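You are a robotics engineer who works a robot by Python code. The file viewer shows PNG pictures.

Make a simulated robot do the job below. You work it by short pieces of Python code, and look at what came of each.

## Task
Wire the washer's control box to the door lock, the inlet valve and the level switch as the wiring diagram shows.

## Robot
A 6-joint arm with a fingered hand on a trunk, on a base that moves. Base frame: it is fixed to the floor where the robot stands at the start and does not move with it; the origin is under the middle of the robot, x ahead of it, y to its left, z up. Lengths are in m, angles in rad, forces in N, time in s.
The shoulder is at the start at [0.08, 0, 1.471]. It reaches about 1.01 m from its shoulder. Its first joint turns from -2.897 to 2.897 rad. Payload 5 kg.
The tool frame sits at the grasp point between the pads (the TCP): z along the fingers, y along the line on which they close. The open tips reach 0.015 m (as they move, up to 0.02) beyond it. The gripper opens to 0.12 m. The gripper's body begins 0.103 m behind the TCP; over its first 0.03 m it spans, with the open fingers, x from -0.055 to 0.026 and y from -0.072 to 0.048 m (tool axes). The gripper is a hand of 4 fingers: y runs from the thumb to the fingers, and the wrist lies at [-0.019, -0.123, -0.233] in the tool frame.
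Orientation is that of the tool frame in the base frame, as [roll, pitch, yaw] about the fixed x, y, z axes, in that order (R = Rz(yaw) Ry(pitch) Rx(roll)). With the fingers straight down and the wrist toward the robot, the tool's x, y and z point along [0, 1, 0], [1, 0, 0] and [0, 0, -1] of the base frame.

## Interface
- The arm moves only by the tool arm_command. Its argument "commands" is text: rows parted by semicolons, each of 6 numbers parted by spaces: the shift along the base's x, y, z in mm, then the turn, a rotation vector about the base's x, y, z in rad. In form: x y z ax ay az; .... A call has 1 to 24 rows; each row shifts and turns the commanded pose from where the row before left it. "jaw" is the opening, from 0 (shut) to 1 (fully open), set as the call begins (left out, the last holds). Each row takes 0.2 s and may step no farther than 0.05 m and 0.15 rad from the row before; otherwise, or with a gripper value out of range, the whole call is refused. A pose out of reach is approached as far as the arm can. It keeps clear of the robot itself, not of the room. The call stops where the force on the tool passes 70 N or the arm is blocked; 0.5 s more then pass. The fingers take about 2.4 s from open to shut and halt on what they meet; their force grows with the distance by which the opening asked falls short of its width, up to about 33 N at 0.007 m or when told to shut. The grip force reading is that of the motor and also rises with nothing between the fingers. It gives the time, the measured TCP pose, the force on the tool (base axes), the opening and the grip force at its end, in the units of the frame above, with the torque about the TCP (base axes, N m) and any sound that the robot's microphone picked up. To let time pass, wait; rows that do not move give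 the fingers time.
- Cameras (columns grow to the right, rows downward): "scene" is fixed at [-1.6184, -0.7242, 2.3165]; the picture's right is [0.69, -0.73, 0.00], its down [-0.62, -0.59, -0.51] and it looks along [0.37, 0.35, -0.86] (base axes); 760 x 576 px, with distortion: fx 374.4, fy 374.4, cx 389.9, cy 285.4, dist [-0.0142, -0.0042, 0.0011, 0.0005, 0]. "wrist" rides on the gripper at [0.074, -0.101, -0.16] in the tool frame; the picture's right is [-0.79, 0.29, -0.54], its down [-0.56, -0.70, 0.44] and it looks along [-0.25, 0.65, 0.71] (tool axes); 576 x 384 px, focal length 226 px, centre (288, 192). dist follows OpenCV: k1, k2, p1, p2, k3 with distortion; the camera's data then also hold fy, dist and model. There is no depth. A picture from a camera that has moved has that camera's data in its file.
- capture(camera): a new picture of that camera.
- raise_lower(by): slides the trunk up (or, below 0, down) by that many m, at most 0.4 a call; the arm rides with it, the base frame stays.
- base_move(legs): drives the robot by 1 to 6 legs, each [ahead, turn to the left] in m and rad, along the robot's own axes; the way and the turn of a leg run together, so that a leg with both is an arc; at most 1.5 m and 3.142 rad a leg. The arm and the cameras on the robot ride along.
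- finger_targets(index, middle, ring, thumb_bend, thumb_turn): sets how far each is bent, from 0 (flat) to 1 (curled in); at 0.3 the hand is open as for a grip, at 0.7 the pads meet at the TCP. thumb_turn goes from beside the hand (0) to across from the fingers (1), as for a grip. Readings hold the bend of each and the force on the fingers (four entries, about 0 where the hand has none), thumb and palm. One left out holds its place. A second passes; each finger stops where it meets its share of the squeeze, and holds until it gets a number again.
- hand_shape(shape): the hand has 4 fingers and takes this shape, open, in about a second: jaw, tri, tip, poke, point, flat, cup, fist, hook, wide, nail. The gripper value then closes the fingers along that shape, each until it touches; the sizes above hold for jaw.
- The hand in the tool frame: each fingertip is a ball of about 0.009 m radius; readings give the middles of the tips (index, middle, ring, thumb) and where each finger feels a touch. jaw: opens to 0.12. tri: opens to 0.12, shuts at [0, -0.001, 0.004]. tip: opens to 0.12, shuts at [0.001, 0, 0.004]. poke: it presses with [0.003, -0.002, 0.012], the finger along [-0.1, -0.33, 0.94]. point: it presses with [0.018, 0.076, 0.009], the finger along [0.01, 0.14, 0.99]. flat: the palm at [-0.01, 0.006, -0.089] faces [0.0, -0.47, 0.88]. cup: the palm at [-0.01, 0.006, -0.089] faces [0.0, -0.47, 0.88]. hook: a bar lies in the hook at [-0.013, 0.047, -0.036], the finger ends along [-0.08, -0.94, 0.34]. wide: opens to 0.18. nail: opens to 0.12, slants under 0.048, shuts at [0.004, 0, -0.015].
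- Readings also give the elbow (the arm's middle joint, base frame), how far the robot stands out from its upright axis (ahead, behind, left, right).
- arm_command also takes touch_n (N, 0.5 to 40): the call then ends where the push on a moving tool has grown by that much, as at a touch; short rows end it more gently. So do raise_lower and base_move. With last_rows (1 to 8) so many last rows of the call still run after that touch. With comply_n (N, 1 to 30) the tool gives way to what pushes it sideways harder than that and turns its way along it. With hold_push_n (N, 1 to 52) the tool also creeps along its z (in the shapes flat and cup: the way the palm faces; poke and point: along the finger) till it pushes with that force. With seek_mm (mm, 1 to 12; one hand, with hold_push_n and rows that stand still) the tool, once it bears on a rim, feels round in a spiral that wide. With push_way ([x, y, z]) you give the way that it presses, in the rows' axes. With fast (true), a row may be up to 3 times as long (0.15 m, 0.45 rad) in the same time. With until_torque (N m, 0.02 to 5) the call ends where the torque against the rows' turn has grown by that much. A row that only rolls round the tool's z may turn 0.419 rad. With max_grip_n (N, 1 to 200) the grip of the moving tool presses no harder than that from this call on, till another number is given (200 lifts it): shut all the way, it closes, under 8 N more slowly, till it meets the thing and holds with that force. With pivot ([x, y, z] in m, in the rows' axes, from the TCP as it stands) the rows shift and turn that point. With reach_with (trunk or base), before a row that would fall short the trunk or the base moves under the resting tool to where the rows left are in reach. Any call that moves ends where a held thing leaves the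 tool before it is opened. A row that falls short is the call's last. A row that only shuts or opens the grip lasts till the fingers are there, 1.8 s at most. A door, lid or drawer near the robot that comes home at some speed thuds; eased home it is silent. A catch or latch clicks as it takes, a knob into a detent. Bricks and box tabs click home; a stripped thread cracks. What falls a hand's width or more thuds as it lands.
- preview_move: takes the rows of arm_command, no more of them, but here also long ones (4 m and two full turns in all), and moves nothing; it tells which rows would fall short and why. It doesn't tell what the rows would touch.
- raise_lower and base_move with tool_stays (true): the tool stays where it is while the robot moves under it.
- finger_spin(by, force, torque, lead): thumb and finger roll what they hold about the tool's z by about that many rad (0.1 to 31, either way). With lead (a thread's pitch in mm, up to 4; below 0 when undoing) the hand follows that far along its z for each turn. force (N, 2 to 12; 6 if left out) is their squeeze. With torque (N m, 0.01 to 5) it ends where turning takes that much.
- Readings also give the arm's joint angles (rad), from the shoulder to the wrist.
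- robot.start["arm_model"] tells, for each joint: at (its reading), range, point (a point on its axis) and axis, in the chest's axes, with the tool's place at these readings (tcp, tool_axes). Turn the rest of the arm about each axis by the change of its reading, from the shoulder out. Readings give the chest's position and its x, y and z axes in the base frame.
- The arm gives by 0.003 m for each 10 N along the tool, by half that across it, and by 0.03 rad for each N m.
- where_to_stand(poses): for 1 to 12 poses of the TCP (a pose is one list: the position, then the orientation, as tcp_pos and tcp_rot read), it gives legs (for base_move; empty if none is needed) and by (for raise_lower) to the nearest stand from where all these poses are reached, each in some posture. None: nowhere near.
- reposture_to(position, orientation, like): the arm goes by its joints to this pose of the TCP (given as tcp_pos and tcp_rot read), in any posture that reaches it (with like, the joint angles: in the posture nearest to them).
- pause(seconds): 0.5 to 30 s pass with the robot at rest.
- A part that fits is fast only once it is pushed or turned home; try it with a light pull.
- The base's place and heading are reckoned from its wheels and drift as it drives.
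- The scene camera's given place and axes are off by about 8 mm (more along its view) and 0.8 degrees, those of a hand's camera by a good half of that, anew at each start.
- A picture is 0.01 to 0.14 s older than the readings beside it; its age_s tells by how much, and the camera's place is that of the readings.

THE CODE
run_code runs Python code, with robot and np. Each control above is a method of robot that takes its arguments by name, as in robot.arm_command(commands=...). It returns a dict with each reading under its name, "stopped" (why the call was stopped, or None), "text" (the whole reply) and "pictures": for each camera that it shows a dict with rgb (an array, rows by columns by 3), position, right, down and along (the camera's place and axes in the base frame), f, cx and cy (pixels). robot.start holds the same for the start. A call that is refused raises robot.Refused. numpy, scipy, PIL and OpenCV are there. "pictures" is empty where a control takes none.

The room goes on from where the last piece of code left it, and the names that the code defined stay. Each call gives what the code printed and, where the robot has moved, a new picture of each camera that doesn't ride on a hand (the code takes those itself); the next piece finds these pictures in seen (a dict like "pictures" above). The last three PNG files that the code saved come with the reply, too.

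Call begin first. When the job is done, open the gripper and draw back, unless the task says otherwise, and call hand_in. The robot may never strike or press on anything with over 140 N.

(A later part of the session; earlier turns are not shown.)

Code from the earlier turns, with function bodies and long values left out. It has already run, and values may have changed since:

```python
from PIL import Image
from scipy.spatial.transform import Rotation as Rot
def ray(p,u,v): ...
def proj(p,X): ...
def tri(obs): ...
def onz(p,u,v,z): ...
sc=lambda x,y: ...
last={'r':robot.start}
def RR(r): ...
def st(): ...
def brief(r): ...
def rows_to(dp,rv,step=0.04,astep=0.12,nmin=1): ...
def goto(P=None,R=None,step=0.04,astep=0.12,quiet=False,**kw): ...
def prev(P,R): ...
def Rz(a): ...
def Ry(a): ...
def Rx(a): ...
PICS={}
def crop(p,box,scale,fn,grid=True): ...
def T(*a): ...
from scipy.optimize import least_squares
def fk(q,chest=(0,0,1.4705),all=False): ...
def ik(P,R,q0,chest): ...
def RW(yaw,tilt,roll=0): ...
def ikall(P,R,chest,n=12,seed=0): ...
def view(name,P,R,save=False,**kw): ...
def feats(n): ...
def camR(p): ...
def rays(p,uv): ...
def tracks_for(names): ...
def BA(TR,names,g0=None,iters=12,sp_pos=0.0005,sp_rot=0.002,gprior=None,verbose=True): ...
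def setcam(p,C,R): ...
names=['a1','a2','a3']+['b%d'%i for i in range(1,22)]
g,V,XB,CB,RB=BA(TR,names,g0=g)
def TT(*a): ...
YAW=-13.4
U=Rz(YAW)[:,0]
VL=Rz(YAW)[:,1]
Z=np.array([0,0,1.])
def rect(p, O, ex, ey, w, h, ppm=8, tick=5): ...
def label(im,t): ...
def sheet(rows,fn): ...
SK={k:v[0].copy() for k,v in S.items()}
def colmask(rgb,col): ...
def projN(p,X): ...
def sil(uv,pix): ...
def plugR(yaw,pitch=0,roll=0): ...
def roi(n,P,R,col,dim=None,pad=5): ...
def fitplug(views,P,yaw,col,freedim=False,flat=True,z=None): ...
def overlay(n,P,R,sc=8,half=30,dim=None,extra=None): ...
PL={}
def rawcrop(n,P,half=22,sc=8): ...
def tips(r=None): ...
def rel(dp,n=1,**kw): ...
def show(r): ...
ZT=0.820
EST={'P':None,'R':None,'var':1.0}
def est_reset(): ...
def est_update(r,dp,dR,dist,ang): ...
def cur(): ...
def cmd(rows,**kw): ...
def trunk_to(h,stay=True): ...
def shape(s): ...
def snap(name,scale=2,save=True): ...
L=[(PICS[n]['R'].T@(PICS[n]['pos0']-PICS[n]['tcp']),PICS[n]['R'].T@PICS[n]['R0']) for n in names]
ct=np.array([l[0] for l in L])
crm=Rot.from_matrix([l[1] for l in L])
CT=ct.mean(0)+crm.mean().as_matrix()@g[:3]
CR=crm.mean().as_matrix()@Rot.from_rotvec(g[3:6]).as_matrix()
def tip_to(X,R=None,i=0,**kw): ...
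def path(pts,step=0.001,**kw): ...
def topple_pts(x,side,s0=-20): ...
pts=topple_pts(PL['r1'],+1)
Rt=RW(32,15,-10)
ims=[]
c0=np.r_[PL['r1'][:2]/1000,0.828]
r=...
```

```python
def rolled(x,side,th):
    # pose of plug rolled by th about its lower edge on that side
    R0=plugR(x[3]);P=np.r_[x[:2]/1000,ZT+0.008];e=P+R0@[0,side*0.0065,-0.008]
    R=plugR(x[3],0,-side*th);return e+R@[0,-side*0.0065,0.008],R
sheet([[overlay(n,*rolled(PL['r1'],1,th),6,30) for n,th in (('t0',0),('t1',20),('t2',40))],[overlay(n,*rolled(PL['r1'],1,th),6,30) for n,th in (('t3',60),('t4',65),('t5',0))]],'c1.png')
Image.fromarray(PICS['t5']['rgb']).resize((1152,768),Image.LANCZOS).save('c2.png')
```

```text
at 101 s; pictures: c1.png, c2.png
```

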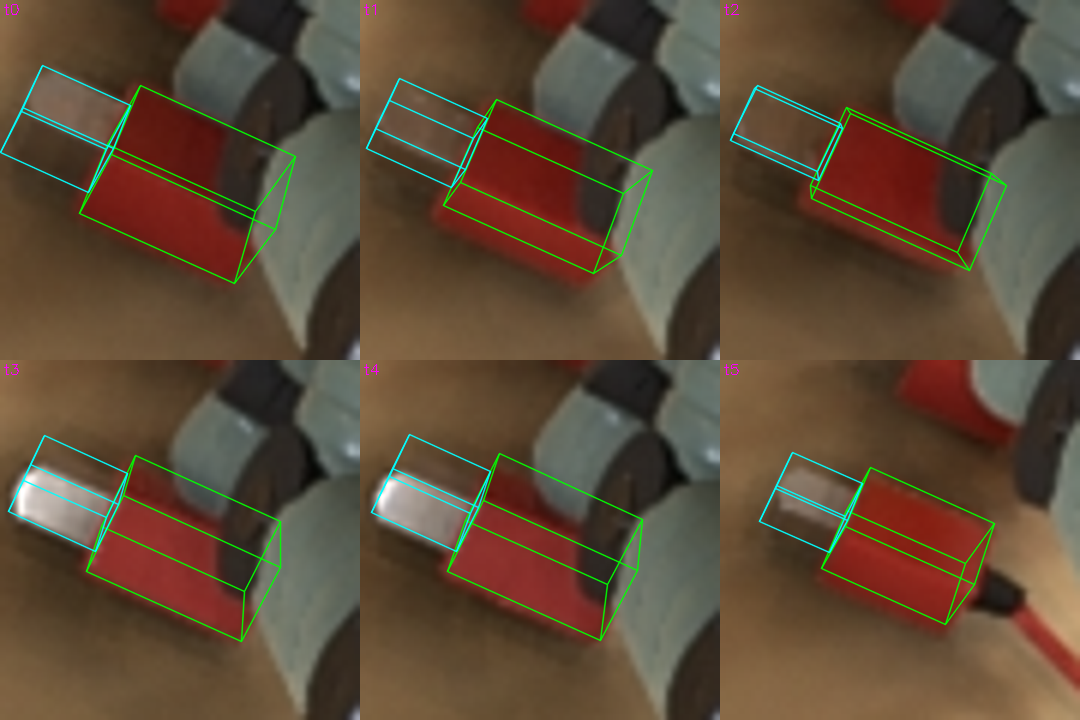

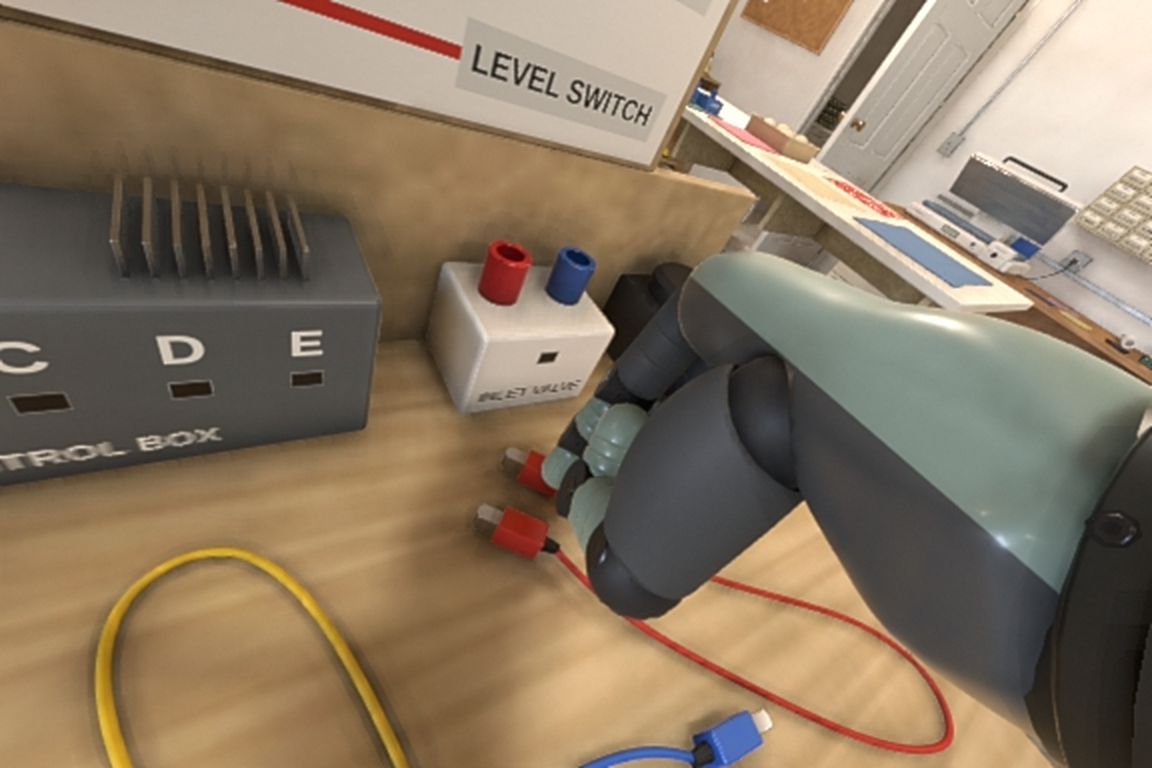

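```python
SK['D']=(SK['C']+SK['E'])/2
def gam(im,gm=0.55): return (255*(im/255.)**gm).astype(np.uint8)
sheet([[gam(rawcrop('c2',SK['D'],26,9)),gam(rawcrop('c2',SK['E'],26,9)),gam(rawcrop('c1',SK['valve'],26,9))],
[gam(label(rect('c2',SK['D'],-VL,Z,26,26,18),'D')),gam(label(rect('c2',SK['E'],-VL,Z,26,26,18),'E')),gam(label(rect('c1',SK['valve'],-VL,Z,26,26,18),'valve'))]],'c1.png')
```

```text
at 101 s; pictures: c1.png
```

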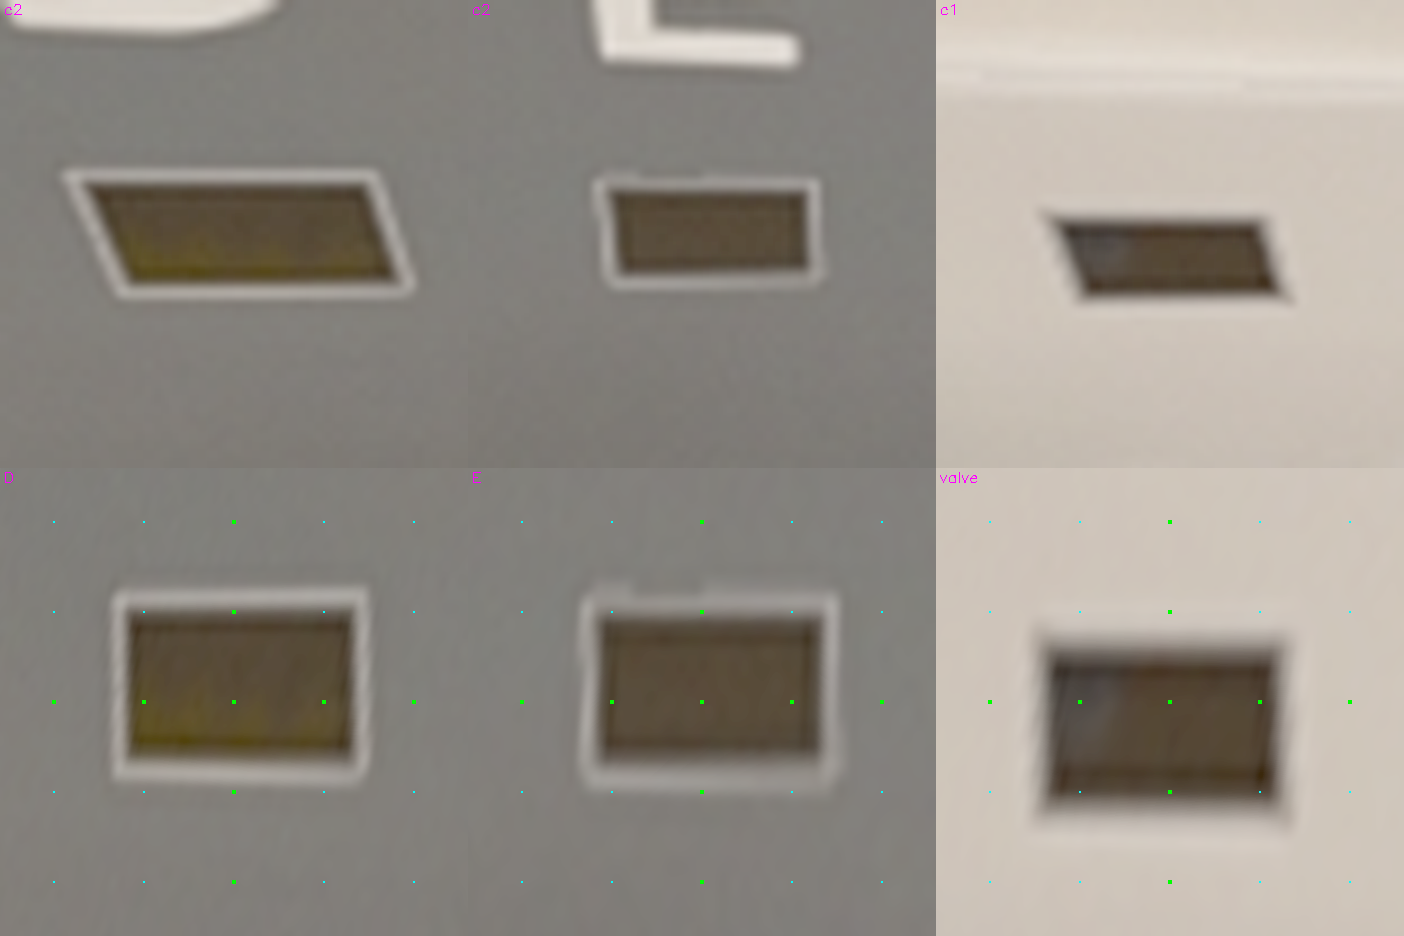

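```python
ZU=0.8285
x,c=fitplug(['t5'],np.r_[PL['r1'][:2]/1000,ZU],32,'red',z=ZU);print(x,c)
PL['r1']=x
def topple_pts(x,side,s0=-20,prof=((-15.5,16),(-10.4,19),(-5.2,20.5),(-0.5,21),(3,21.3),(8,21.5),(13,21.5))):
    P=np.r_[x[:2]/1000,ZT];yv=plugR(x[3])[:,1]*side
    return [P+yv*s/1000+Z*h/1000 for s,h in ((s0,prof[0][1]),)+tuple(prof)]
pts=topple_pts(x,1)
tip_to(pts[0]+[0,0,0.012],Rt);r=tip_to(pts[0],Rt,step=0.004);tip_to(pts[0],Rt,quiet=True)
ims=[];c0=np.r_[x[:2]/1000,0.828]+plugR(x[3])[:,1]*0.008
for i in range(len(pts)-1):
    r=path(pts[i:i+2],0.0015);snap('t%d'%i,save=False);ims.append(rawcrop('t%d'%i,c0,36,5));print(r['finger forces'],tips(r)[0]-pts[i+1])
rel([0,0,0.012],12);rel([0,0,0.04],2);st();snap('t8',save=False);ims.append(rawcrop('t8',c0,36,5))
sheet([ims[:4],ims[4:]],'c1.png')
```

```text
[ 668.6577 -359.8069  828.5      34.1363    0.        0.       25.       13.       16.    ] 8.081055270006855
t 102.3 pos [ 0.6754 -0.3792  0.8502] rot [ 2.956 -0.259  0.6  ] F [-0.5, -0.2, 0.2] gap 0.0 g 0.0 stop None
t 103.4 pos [ 0.6748 -0.3788  0.8371] rot [ 2.957 -0.26   0.607] F [0.1, -0.2, -0.1] gap 0.0 g 0.1 stop None
[0.1, 0.0, 0.0, 0.1, 0.0, 0.0] [-0.0002  0.0007 -0.0008]
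[0.2, 0.0, 0.0, 0.0, 0.0, 0.1] [0.0013 0.0001 0.0004]
[0.2, 0.0, 0.0, 0.0, 0.0, 0.0] [ 0.0006  0.0014 -0.0011]
[0.3, 0.0, 0.0, 0.1, 0.0, 0.1] [ 0.0015 -0.0022 -0.0019]
[1.0, 0.0, 0.0, 0.0, 0.0, 0.0] [ 0.0016 -0.0014 -0.0021]
[1.8, 0.0, 0.0, 0.0, 0.1, 0.0] [ 0.0005 -0.0003  0.0009]
[2.5, 0.0, 0.0, 0.0, 0.0, 0.0] [ 0.001  -0.0004 -0.0008]
at 117 s; pictures: scene, c1.png
```

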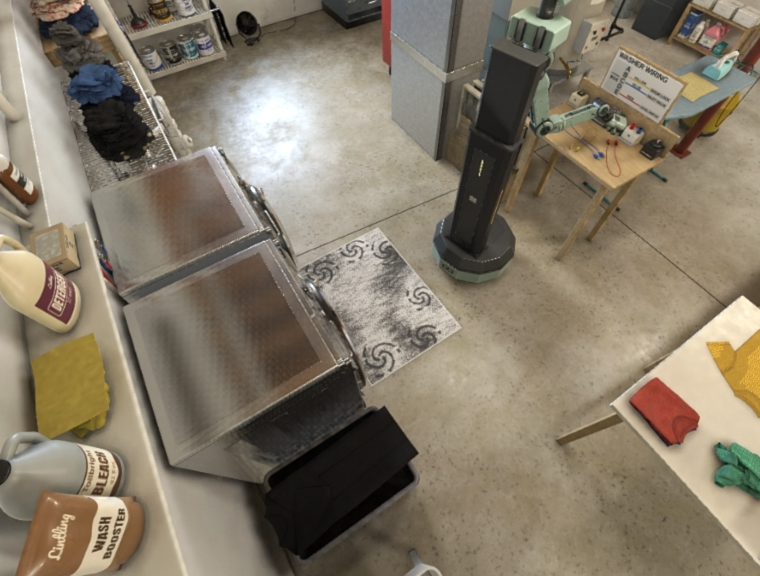

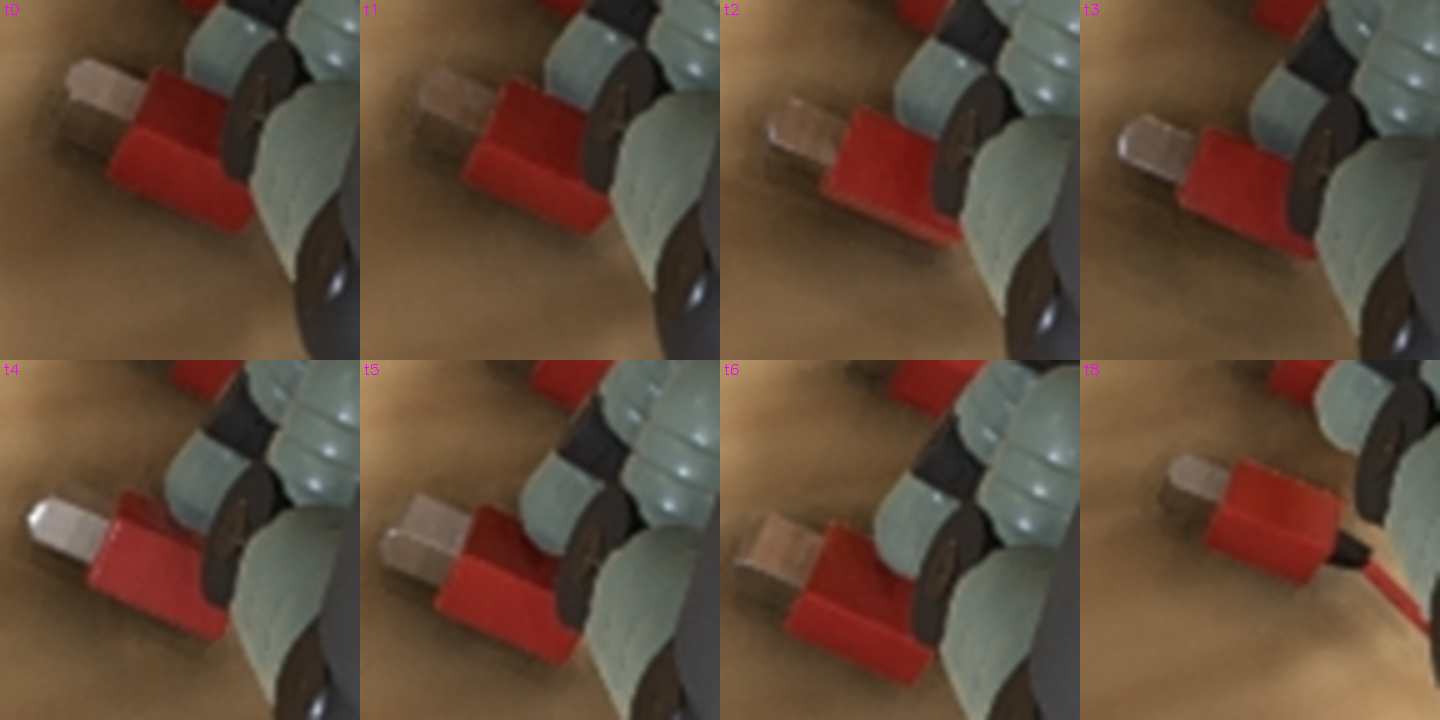

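```python
rel([0,0,0.03],1)
r=shape('tip')
for j in (0.35,0.25,0.2,0.17,0.14,0.11,0.08,0.2):
    r=cmd(['0 0 0 0 0 0']*2,jaw=j);r=st();print(j,r['finger_gap'],r['grasp_force'],np.array(r['fingertips'])[[0,3]].tolist(),r['bend'])
snap('c1')
```

```text
0.35 0.0404 0.1 [[-0.0004, 0.0303, 0.0051], [0.0001, -0.031, 0.0038]] [0.56, 0.93, 0.95, 0.57, 1.0]
0.25 0.032 0.0 [[0.0011, 0.0238, 0.0051], [0.0005, -0.0246, 0.0029]] [0.6, 0.93, 0.95, 0.59, 1.0]
0.2 0.023 0.0 [[0.0013, 0.0204, 0.0049], [-0.0006, -0.0218, 0.0051]] [0.61, 0.93, 0.95, 0.62, 1.0]
0.17 0.0207 0.0 [[0.0007, 0.0204, 0.0051], [0.0004, -0.0204, 0.0039]] [0.62, 0.93, 0.95, 0.63, 1.0]
0.14 0.0154 0.1 [[0.0007, 0.0159, 0.0054], [-0.0001, -0.0177, 0.0034]] [0.64, 0.93, 0.95, 0.65, 1.0]
0.11 0.0142 0.0 [[0.0018, 0.0166, 0.0052], [0.0004, -0.0172, 0.0027]] [0.64, 0.93, 0.95, 0.65, 1.0]
0.08 0.008 0.1 [[0.0013, 0.0142, 0.0047], [0.0001, -0.0153, 0.0041]] [0.65, 0.93, 0.95, 0.68, 1.0]
0.2 0.0211 0.0 [[0.001, 0.0208, 0.0052], [0.0001, -0.0217, 0.0046]] [0.61, 0.93, 0.95, 0.63, 1.0]
at 132 s; pictures: scene, c1.png
```

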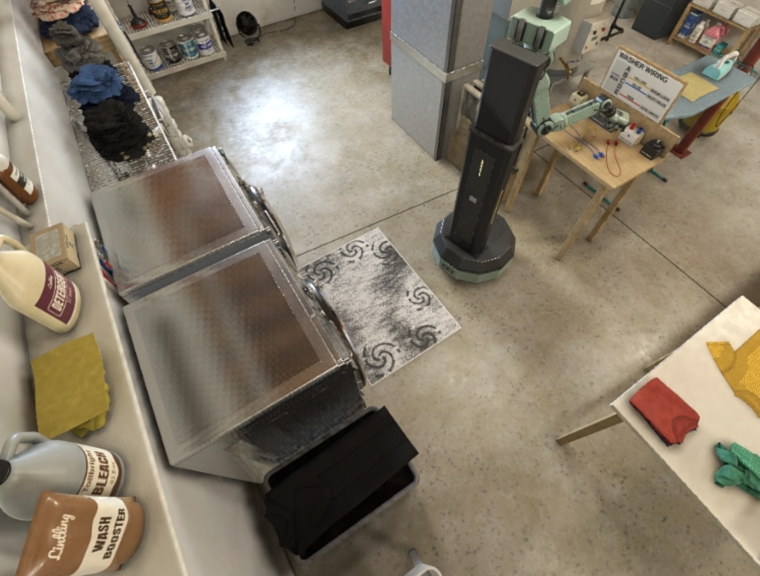

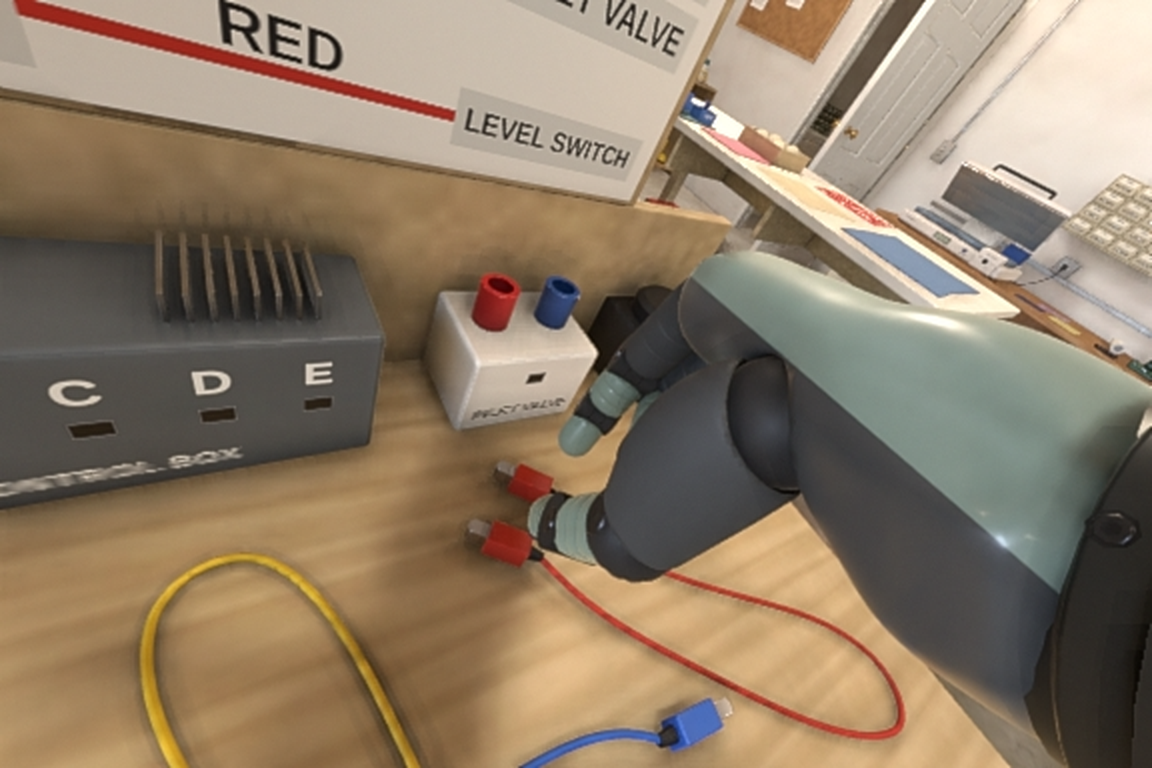

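```python
x,c=fitplug(['t8','c1'],np.r_[PL['r1'][:2]/1000,ZU]+plugR(32)[:,1]*0.005,32,'red',z=ZU);print(x,c);PL['r1']=x
PC=np.array([0.0007,-0.0005,0.0045])
def pinch_to(X,R,**kw): return goto(np.array(X)-R@PC,R,**kw)
Rg=RW(x[3],25);G=np.r_[x[:2]/1000,ZT+0.0105]-plugR(x[3])[:,0]*0.002
pinch_to(G+[0,0,0.04],Rg);pinch_to(G+[0,0,0.015],Rg);st();snap('g0',save=False)
r=pinch_to(G,Rg,step=0.004);show(r);snap('g1',save=False)
r=cmd(['0 0 0 0 0 0']*3,jaw=0,max_grip_n=15);r=st();show(r);print(r['fingertips']);snap('g2',save=False)
r=rel([0,0,0.04],5);r=st();show(r);print(r['fingertips']);snap('g3')
Pp=np.r_[x[:2]/1000,ZU]
sheet([[overlay(n,Pp+([0,0,0.04] if n=='g3' else 0*Z),plugR(x[3]),6,30) for n in ('g0','g1','g2','g3')]],'c1.png')
```

```text
[ 667.2637 -357.2939  828.5      34.7583    0.        0.       25.       13.       16.    ] 13.19784476738317
t 133.2 pos [ 0.6643 -0.3603  0.8738] rot [-3.139 -0.437  0.603] F [0.0, -0.4, 0.1] gap 0.0212 g 0.1 stop None
t 133.8 pos [ 0.6631 -0.3616  0.8508] rot [-3.141 -0.435  0.604] F [0.5, 0.6, -0.5] gap 0.0212 g 0.0 stop None
t 135.3 pos [ 0.6647 -0.3615  0.8352] rot [-3.139 -0.435  0.602] F [-0.6, 0.0, 4.9] gap 0.0214 g 0.1 stop None
t 135.3 pos [ 0.6647 -0.3615  0.8352] rot [-3.139 -0.435  0.602] F [-0.6, 0.0, 4.9] gap 0.0214 g 0.1 stop None
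   ff [0.1, 0.0, 0.0, 0.0, 5.5, 0.1] tips [[0.679, -0.3769, 0.8309], [0.6541, -0.3425, 0.8311]] {'touch': [None, None, None, [-0.0069, -0.0237, 0.0148]]}
t 137.3 pos [ 0.6638 -0.3605  0.8349] rot [ 3.141 -0.434  0.602] F [0.0, 1.4, 3.6] gap 0.0066 g 14.7 stop None
   ff [14.7, 0.0, 0.1, 0.0, 18.7, 0.0] tips [[0.6756, -0.3667, 0.8324], [0.6583, -0.3465, 0.8323]] {'mean force': [-0.11, 0.95, 3.56], 'touch': [[0.0038, 0.006, 0.0048], None, None, [0.0002, -0.0097, 0.005]]}
[[0.0046, 0.0118, 0.0049], [-0.0107, -0.004, -0.0678], [-0.0335, -0.0073, -0.077], [0.002, -0.0147, 0.0038]]
t 139.5 pos [ 0.6633 -0.3603  0.8733] rot [ 3.14  -0.433  0.611] F [0.2, 0.5, 0.6] gap 0.0084 g 7.3 stop None
   ff [7.3, 0.0, 0.1, 0.0, 7.3, 0.1] tips [[0.6741, -0.3685, 0.8693], [0.658, -0.3454, 0.8709]] {'mean force': [-0.2, 0.34, 0.0], 'touch': [[0.0024, 0.0063, 0.0048], None, None, [0.0024, -0.0082, 0.004]]}
[[0.0021, 0.0129, 0.0054], [-0.0111, -0.0019, -0.0706], [-0.0338, -0.0044, -0.0788], [0.0028, -0.0153, 0.0039]]
at 139 s; pictures: scene, g3.png, c1.png
```

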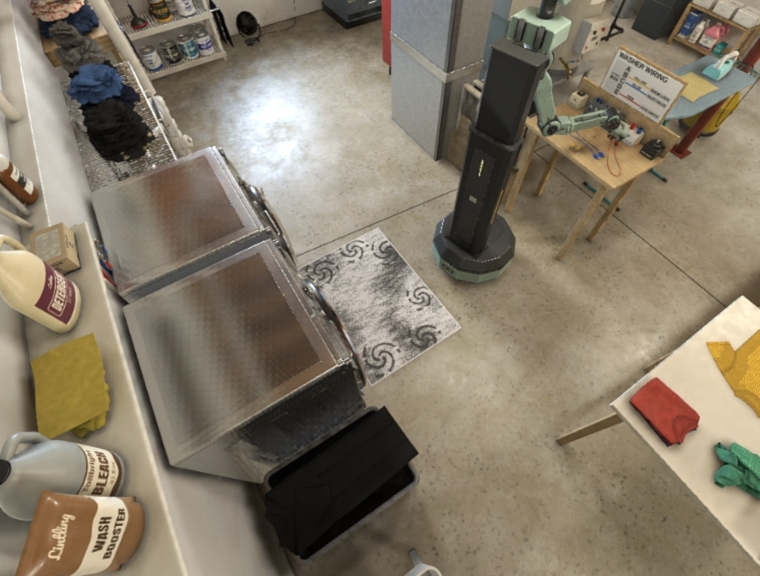

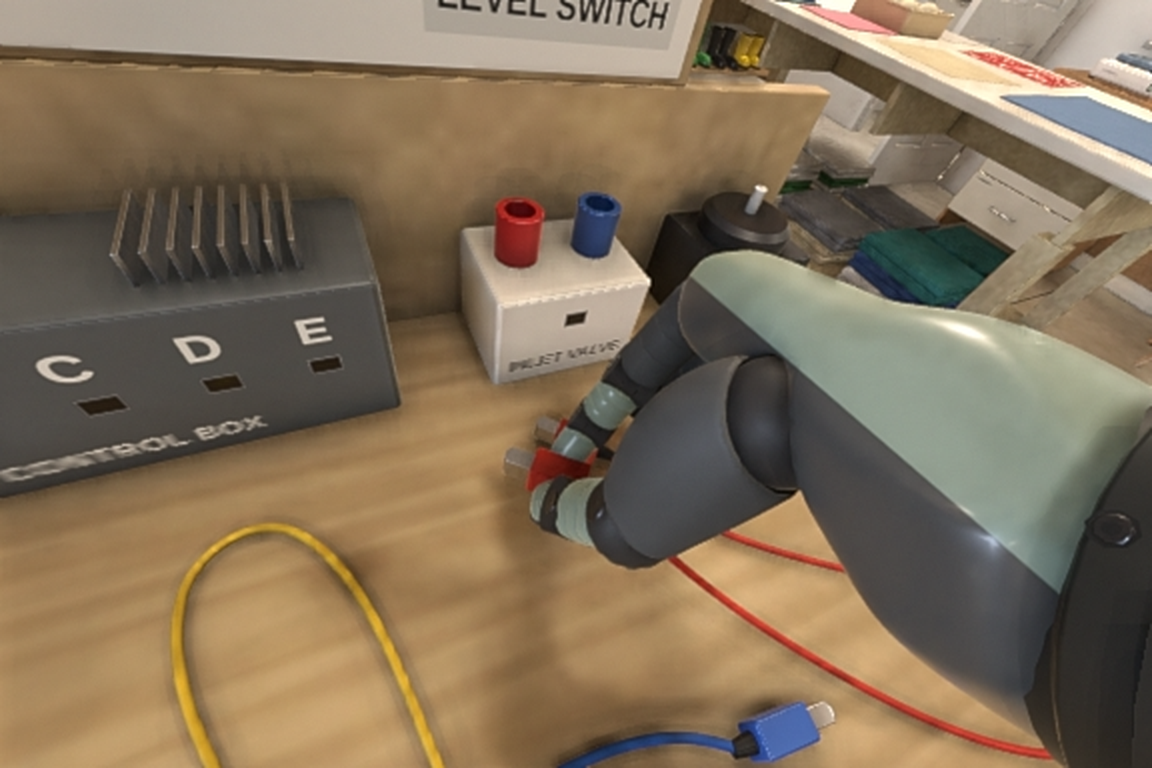

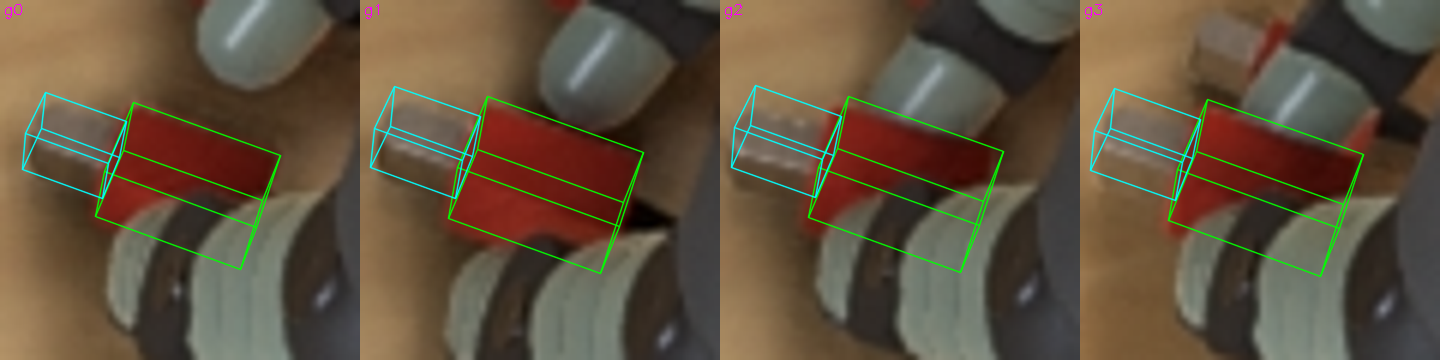

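```python
r=cmd(['0 0 0 0 0 0']*3,jaw=0,max_grip_n=200);r=st();show(r);print(r['fingertips'])
p=PICS['g2']
HP=p['R'].T@(Pp-p['tcp']);HR=p['R'].T@plugR(x[3]);print(HP)
def plug_now(p=None):
    P,R=cur() if p is None else (p['tcp'],p['R'])
    return P+R@HP,R@HR
def plug_to(Pc,Rp,**kw):
    R=Rp@HR.T;return goto(np.array(Pc)-R@HP,R,**kw)
for k in SK: SK[k][2]=0.8697
NOSE=0.0125+0.0135
trunk_to(1.38)
Rs=plugR(YAW)
plug_to(SK['E']-U*(NOSE+0.03),Rs);r=plug_to(SK['E']-U*(NOSE+0.004),Rs,step=0.01);r=st();show(r)
snap('h0')
Image.fromarray(overlay('h0',*plug_now(),12,40,extra=[SK['E']])).save('c1.png')
```

```text
t 140.7 pos [ 0.6633 -0.3602  0.8732] rot [ 3.14  -0.433  0.611] F [-0.7, 0.2, -0.7] gap 0.0075 g 15.3 stop None
   ff [13.9, 0.1, 0.0, 0.0, 13.9, 0.0] tips [[0.6734, -0.3678, 0.8703], [0.6562, -0.3469, 0.8705]] {'mean force': [0.17, -0.16, -0.23], 'touch': [[0.0019, 0.0062, 0.005], None, None, [0.0013, -0.0077, 0.0039]]}
[[0.0024, 0.012, 0.0043], [-0.011, -0.0018, -0.069], [-0.0338, -0.0044, -0.0788], [0.0005, -0.015, 0.0032]]
[ 0.0015 -0.0008  0.0074]
chest [-0.0007, -0.0007, 1.382] None
t 144.3 pos [ 0.717  -0.2818  0.8753] rot [-3.141 -0.438 -0.238] F [0.1, 0.1, -0.7] gap 0.0058 g 14.5 stop None
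t 145.8 pos [ 0.7418 -0.2869  0.8755] rot [-3.134 -0.429 -0.235] F [0.2, -0.3, 0.0] gap 0.0071 g 14.7 stop None
t 146.7 pos [ 0.7415 -0.2869  0.8755] rot [-3.134 -0.429 -0.235] F [0.0, -1.3, 0.7] gap 0.0071 g 14.7 stop None
   ff [14.9, 0.1, 0.1, 0.1, 14.9, 0.1] tips [[0.7426, -0.2995, 0.8725], [0.7475, -0.2734, 0.8717]] {'mean force': [0.33, -0.26, -0.63], 'touch': [[0.0021, 0.0052, 0.0053], None, None, [0.0015, -0.0087, 0.0038]]}
at 147 s; pictures: scene, h0.png, c1.png
```

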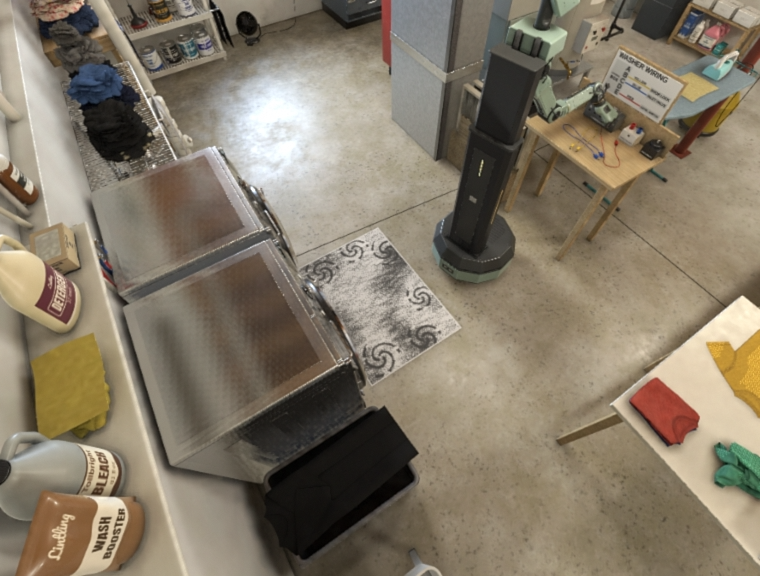

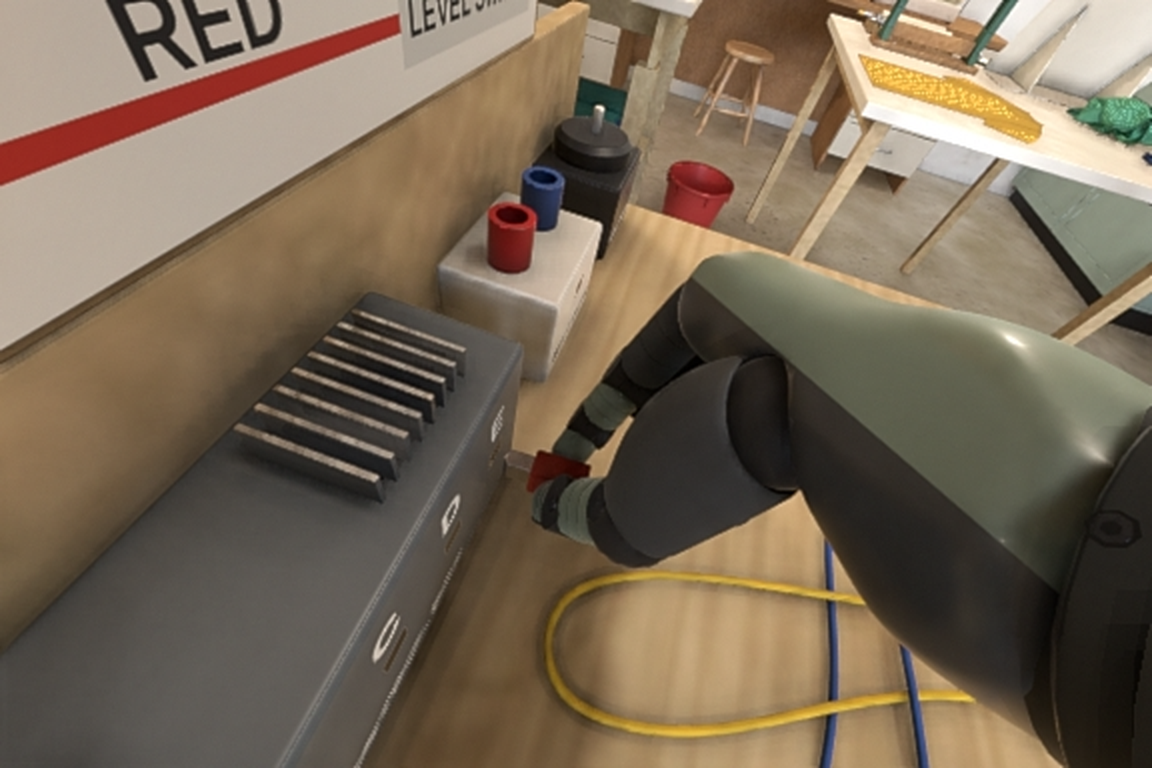

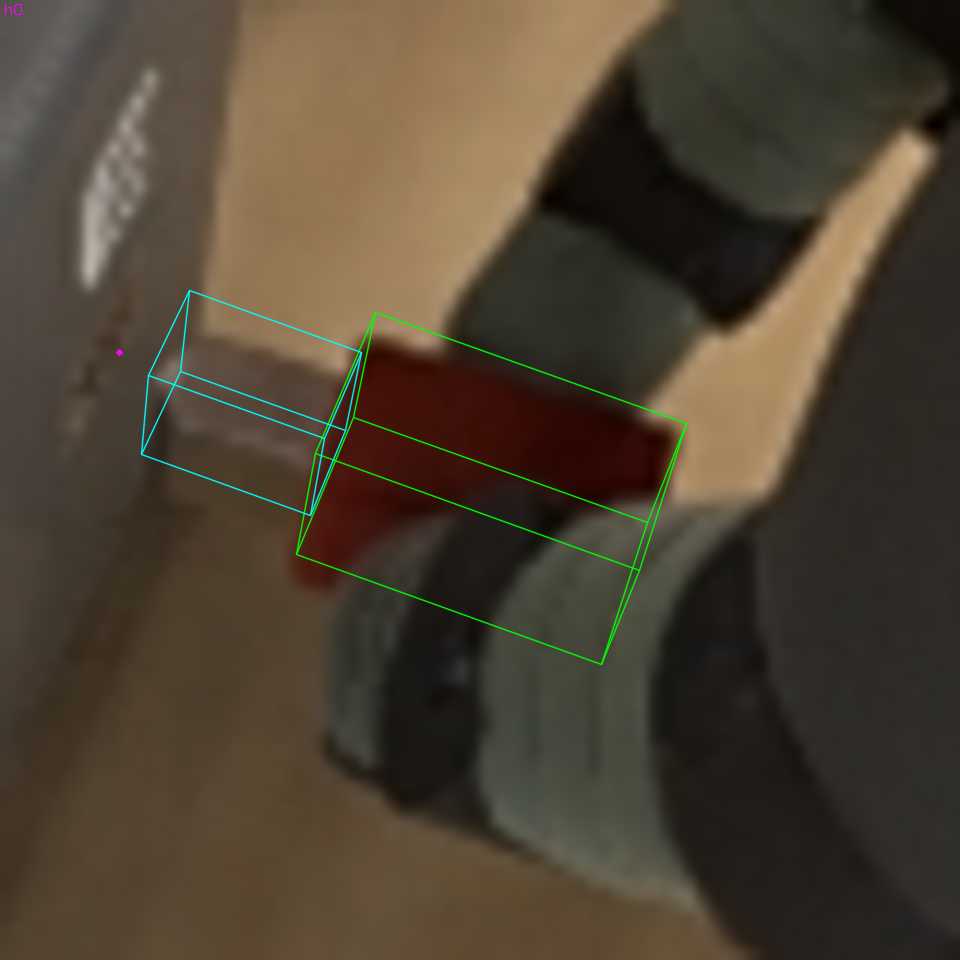

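```python
from scipy.ndimage import map_coordinates, gaussian_filter
DIM=np.array([0.0252,0.013,0.016]);TIP=np.array([0.0135,0.008,0.012])
def fit_manual(n,P0,R0,half,sc,pts=(),lines=(),sp=(0.002,0.0007,0.002),sr=(0.1,0.07,0.1),cen=None):
    """pts: (model xyz mm, (X,Y) in overlay); lines: (model a, model b, (X,Y))"""
    p=PICS[n];c=projN(p,[P0 if cen is None else cen])[0];o=np.array([int(c[0])-half,int(c[1])-half])
    cv=lambda q:np.array(q)/sc-.5+o
    def pose(y): return P0+R0@y[:3]/1000,R0@Rot.from_rotvec(y[3:]).as_matrix()
    def f(y):
        P,R=pose(y);r=[]
        for m,q in pts: r+=list((projN(p,[P+R@np.array(m)/1000])[0]-cv(q))/0.5)
        for a,b,q in lines:
            A,B=projN(p,[P+R@np.array(a)/1000,P+R@np.array(b)/1000]);d=(B-A)/np.linalg.norm(B-A);w=cv(q)-A
            r.append((d[0]*w[1]-d[1]*w[0])/0.4)
        return np.r_[r,y[:3]/1000/np.array(sp),y[3:]/np.array(sr)]
    s=least_squares(f,np.zeros(6));print('d',s.x[:3].round(2),np.degrees(s.x[3:]).round(1),'res',np.abs(s.fun[:-6]).round(1))
    return pose(s.x)
P0,R0=plug_now(PICS['h0'])
Pf,Rf=fit_manual('h0',P0+R0@[0,0.0005,0],R0,40,12,cen=P0,pts=[((12.6,-6.3,7.8),(357,338)),((-12.6,-6.3,7.8),(683,432)),((12.6,6.3,-7.8),(291,578))],
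 lines=[((13,3.6,5.6),(25,3.6,5.6),(180,418)),((13,3.6,5.6),(25,3.6,5.6),(308,457)),((13,-4,6),(25,-4,6),(205,332)),((13,-4,6),(25,-4,6),(345,375)),((13,4,-6),(25,4,-6),(170,490)),((13,4,-6),(25,4,-6),(290,530))])
Image.fromarray(overlay('h0',Pf,Rf,12,40,extra=[SK['E']])).save('c1.png')
print(last['r']['fingertips'],PICS['h0']['R'].T@(Pf-PICS['h0']['tcp']))
print(Rot.from_matrix(Rs.T@Rf).as_euler('xyz',degrees=True))
```

```text
d [-0.04  0.3  -0.93] [-1.4  0.5  2.8] res [0.6 0.3 0.8 0.2 0.5 0.9 0.2 0.3 0.5 0.6 0.9 0.3]
[[0.0024, 0.012, 0.0043], [-0.011, -0.0012, -0.0697], [-0.0345, -0.005, -0.0791], [0.0009, -0.0145, 0.0047]] [ 0.0011 -0.0016  0.0083]
[-1.2136  0.709   2.8946]
at 147 s; pictures: c1.png
```

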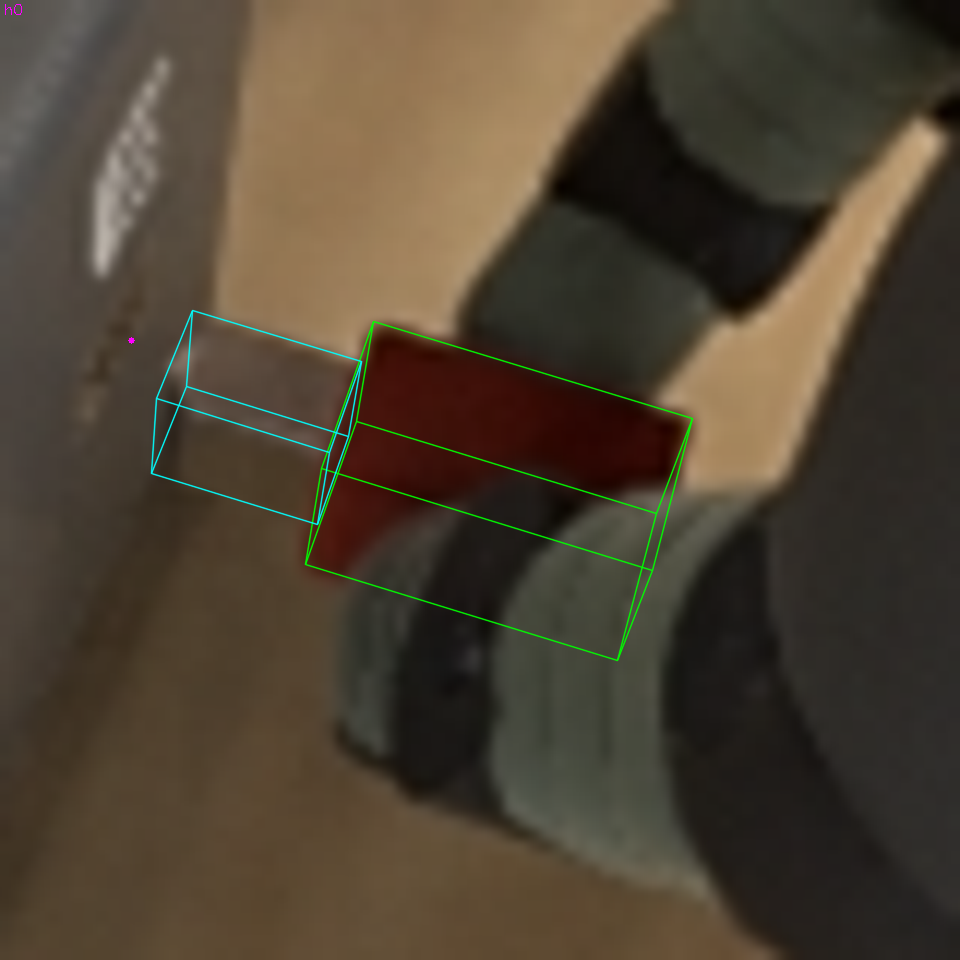

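```python
p=PICS['h0'];HP=p['R'].T@(Pf-p['tcp']);HR=p['R'].T@Rf
def state(key):
    P,R=plug_now();t=P+R[:,0]*NOSE-SK[key]
    return np.array([t@U,t@VL,t[2]])*1000
def mforce(n=3):
    r=cmd(['0 0 0 0 0 0']*n);F=np.array(r.get('mean force',r['force']));return np.array([F@U,F@VL,F[2]])
plug_to(SK['E']-U*(NOSE+0.003),Rs,step=0.003);st();plug_to(SK['E']-U*(NOSE+0.003),Rs,quiet=True)
ims=[]
for i in range(9):
    rel(U*0.001);F=mforce();r=last['r'];print(state('E').round(1),F.round(1),r['grasp_force'],np.array(r['fingertips'])[[0,3]].tolist())
    snap('i%d'%i,save=False);ims.append(overlay('i%d'%i,*plug_now(),5,34,extra=[SK['E']]))
    if F[0]<-4: break
sheet([ims[-4:]],'c1.png')
```

```text
t 147.2 pos [ 0.7431 -0.2884  0.8772] rot [-3.114 -0.441 -0.301] F [0.4, -0.5, -0.3] gap 0.0071 g 15.0 stop None
[-1.6 -0.4 -0. ] [ 0.   0.1 -0.4] 14.6 [[0.0024, 0.012, 0.0043], [0.0009, -0.0145, 0.0047]]
[-0.7 -0.5 -0.2] [-0.1 -0.2 -0.3] 14.4 [[0.0024, 0.012, 0.0043], [0.0009, -0.0145, 0.0047]]
[ 0.3 -0.4 -0.5] [ 0.3 -0.3 -0.1] 14.5 [[0.0024, 0.012, 0.0043], [0.0009, -0.0145, 0.0047]]
[ 0.9  0.2 -0.6] [ 0.1 -0.4 -0.1] 14.9 [[0.0024, 0.012, 0.0043], [0.0009, -0.0145, 0.0047]]
[ 2.1  0.2 -0.5] [-2.   0.4 -0.2] 33.0 [[0.0025, 0.0102, 0.0056], [0.0003, -0.0154, 0.0026]]
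[ 3.3  0.2 -0.3] [-3.9  0.2 -0.2] 32.9 [[0.0023, 0.0113, 0.006], [0.0003, -0.0154, 0.0026]]
[ 4.1  0.  -0.2] [-5.8  0.3  0.2] 33.0 [[0.0023, 0.0113, 0.006], [0.0, -0.0151, 0.0027]]
at 159 s; pictures: scene, c1.png
```

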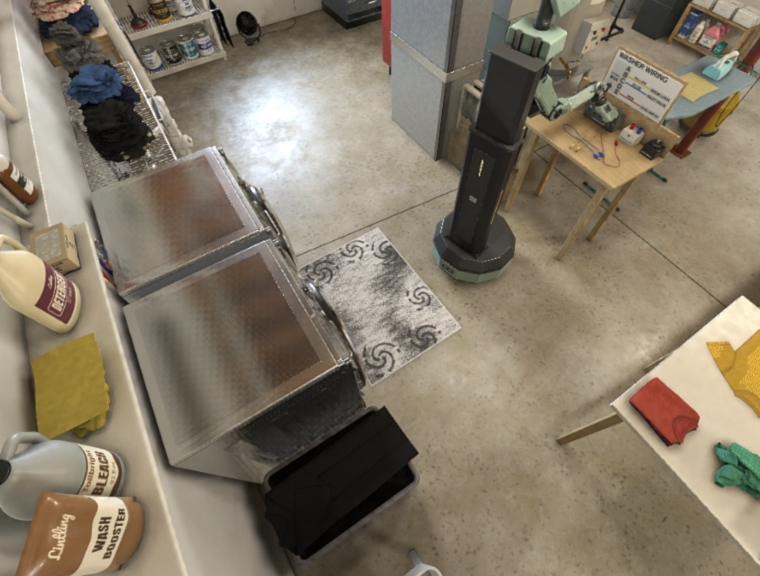

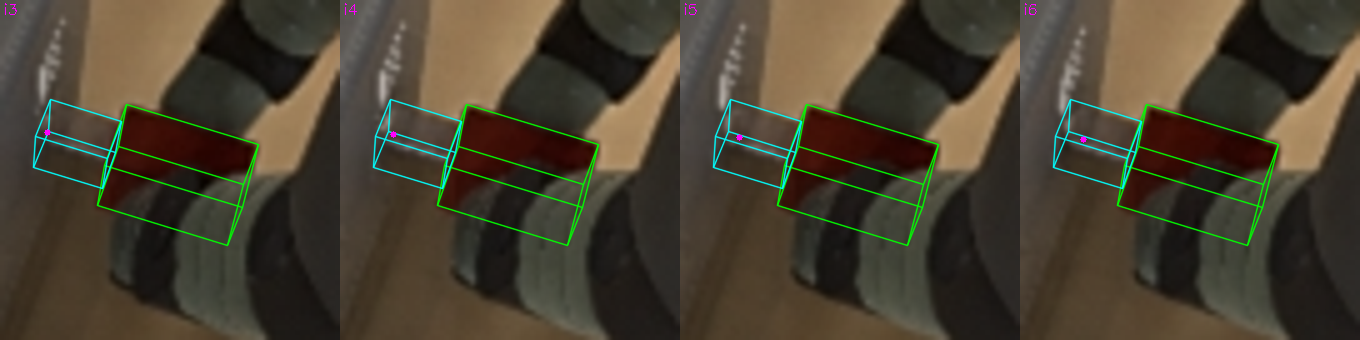

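```python
rel(-U*0.002)
r=cmd(['0 0 0 0 0 0']*4,hold_push_n=7,seek_mm=3,push_way=[float(v) for v in U]);print(r['text'])
print(state('E'));snap('i9',save=False)
Image.fromarray(overlay('i9',*plug_now(),10,40,extra=[SK['E']])).save('c1.png')
```

```text
time: 176.1
tcp_pos: [0.7478, -0.2918, 0.8751]
tcp_rot: [-3.114, -0.442, -0.302]
force: [-4.5, 0.8, 3.0]
mean force: [-4.49, 1.11, 0.41]
ft_torque: [-0.02, -0.07, -0.01]
finger_gap: 0.0058
grasp_force: 32.7
shape: tip
bend: [0.68, 1.0, 1.0, 0.67, 1.0]
finger forces: [33.1, 0.1, 0.1, 0.1, 32.4, 0.0]
fingertips: [[0.0023, 0.0113, 0.006], [-0.011, -0.0012, -0.0697], [-0.0337, -0.0045, -0.0785], [0.0011, -0.0137, 0.0036]]
touch: [[0.0019, 0.0068, 0.0051], -, -, [0.001, -0.0071, 0.0034]]
joint angles: [0.241, 0.611, 0.0, 1.1, -0.661, -1.361, 1.799]
elbow: [0.3364, -0.0642, 1.0734]
joints allow a turn about the tool's z of: [0.873, -3.316]
the tool went since the first touch: [0.0002, -0.0018, -0.0017]
trunk travel left (down, up): [-0.659, 0.181]
robot x, y, heading: [0.0013, 0.0007, 0.003]
stands out: [0.788, 0.296, 0.338, 0.338]
chest position: [-0.0004, -0.0001, 1.3808]
chest axes: [[1.0, -0.0001, 0.0006], [0.0001, 1.0, 0.0], [-0.0006, 0.0, 1.0]]
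[ 2.4025 -2.6221 -1.6046]
at 176 s; pictures: scene, c1.png
```

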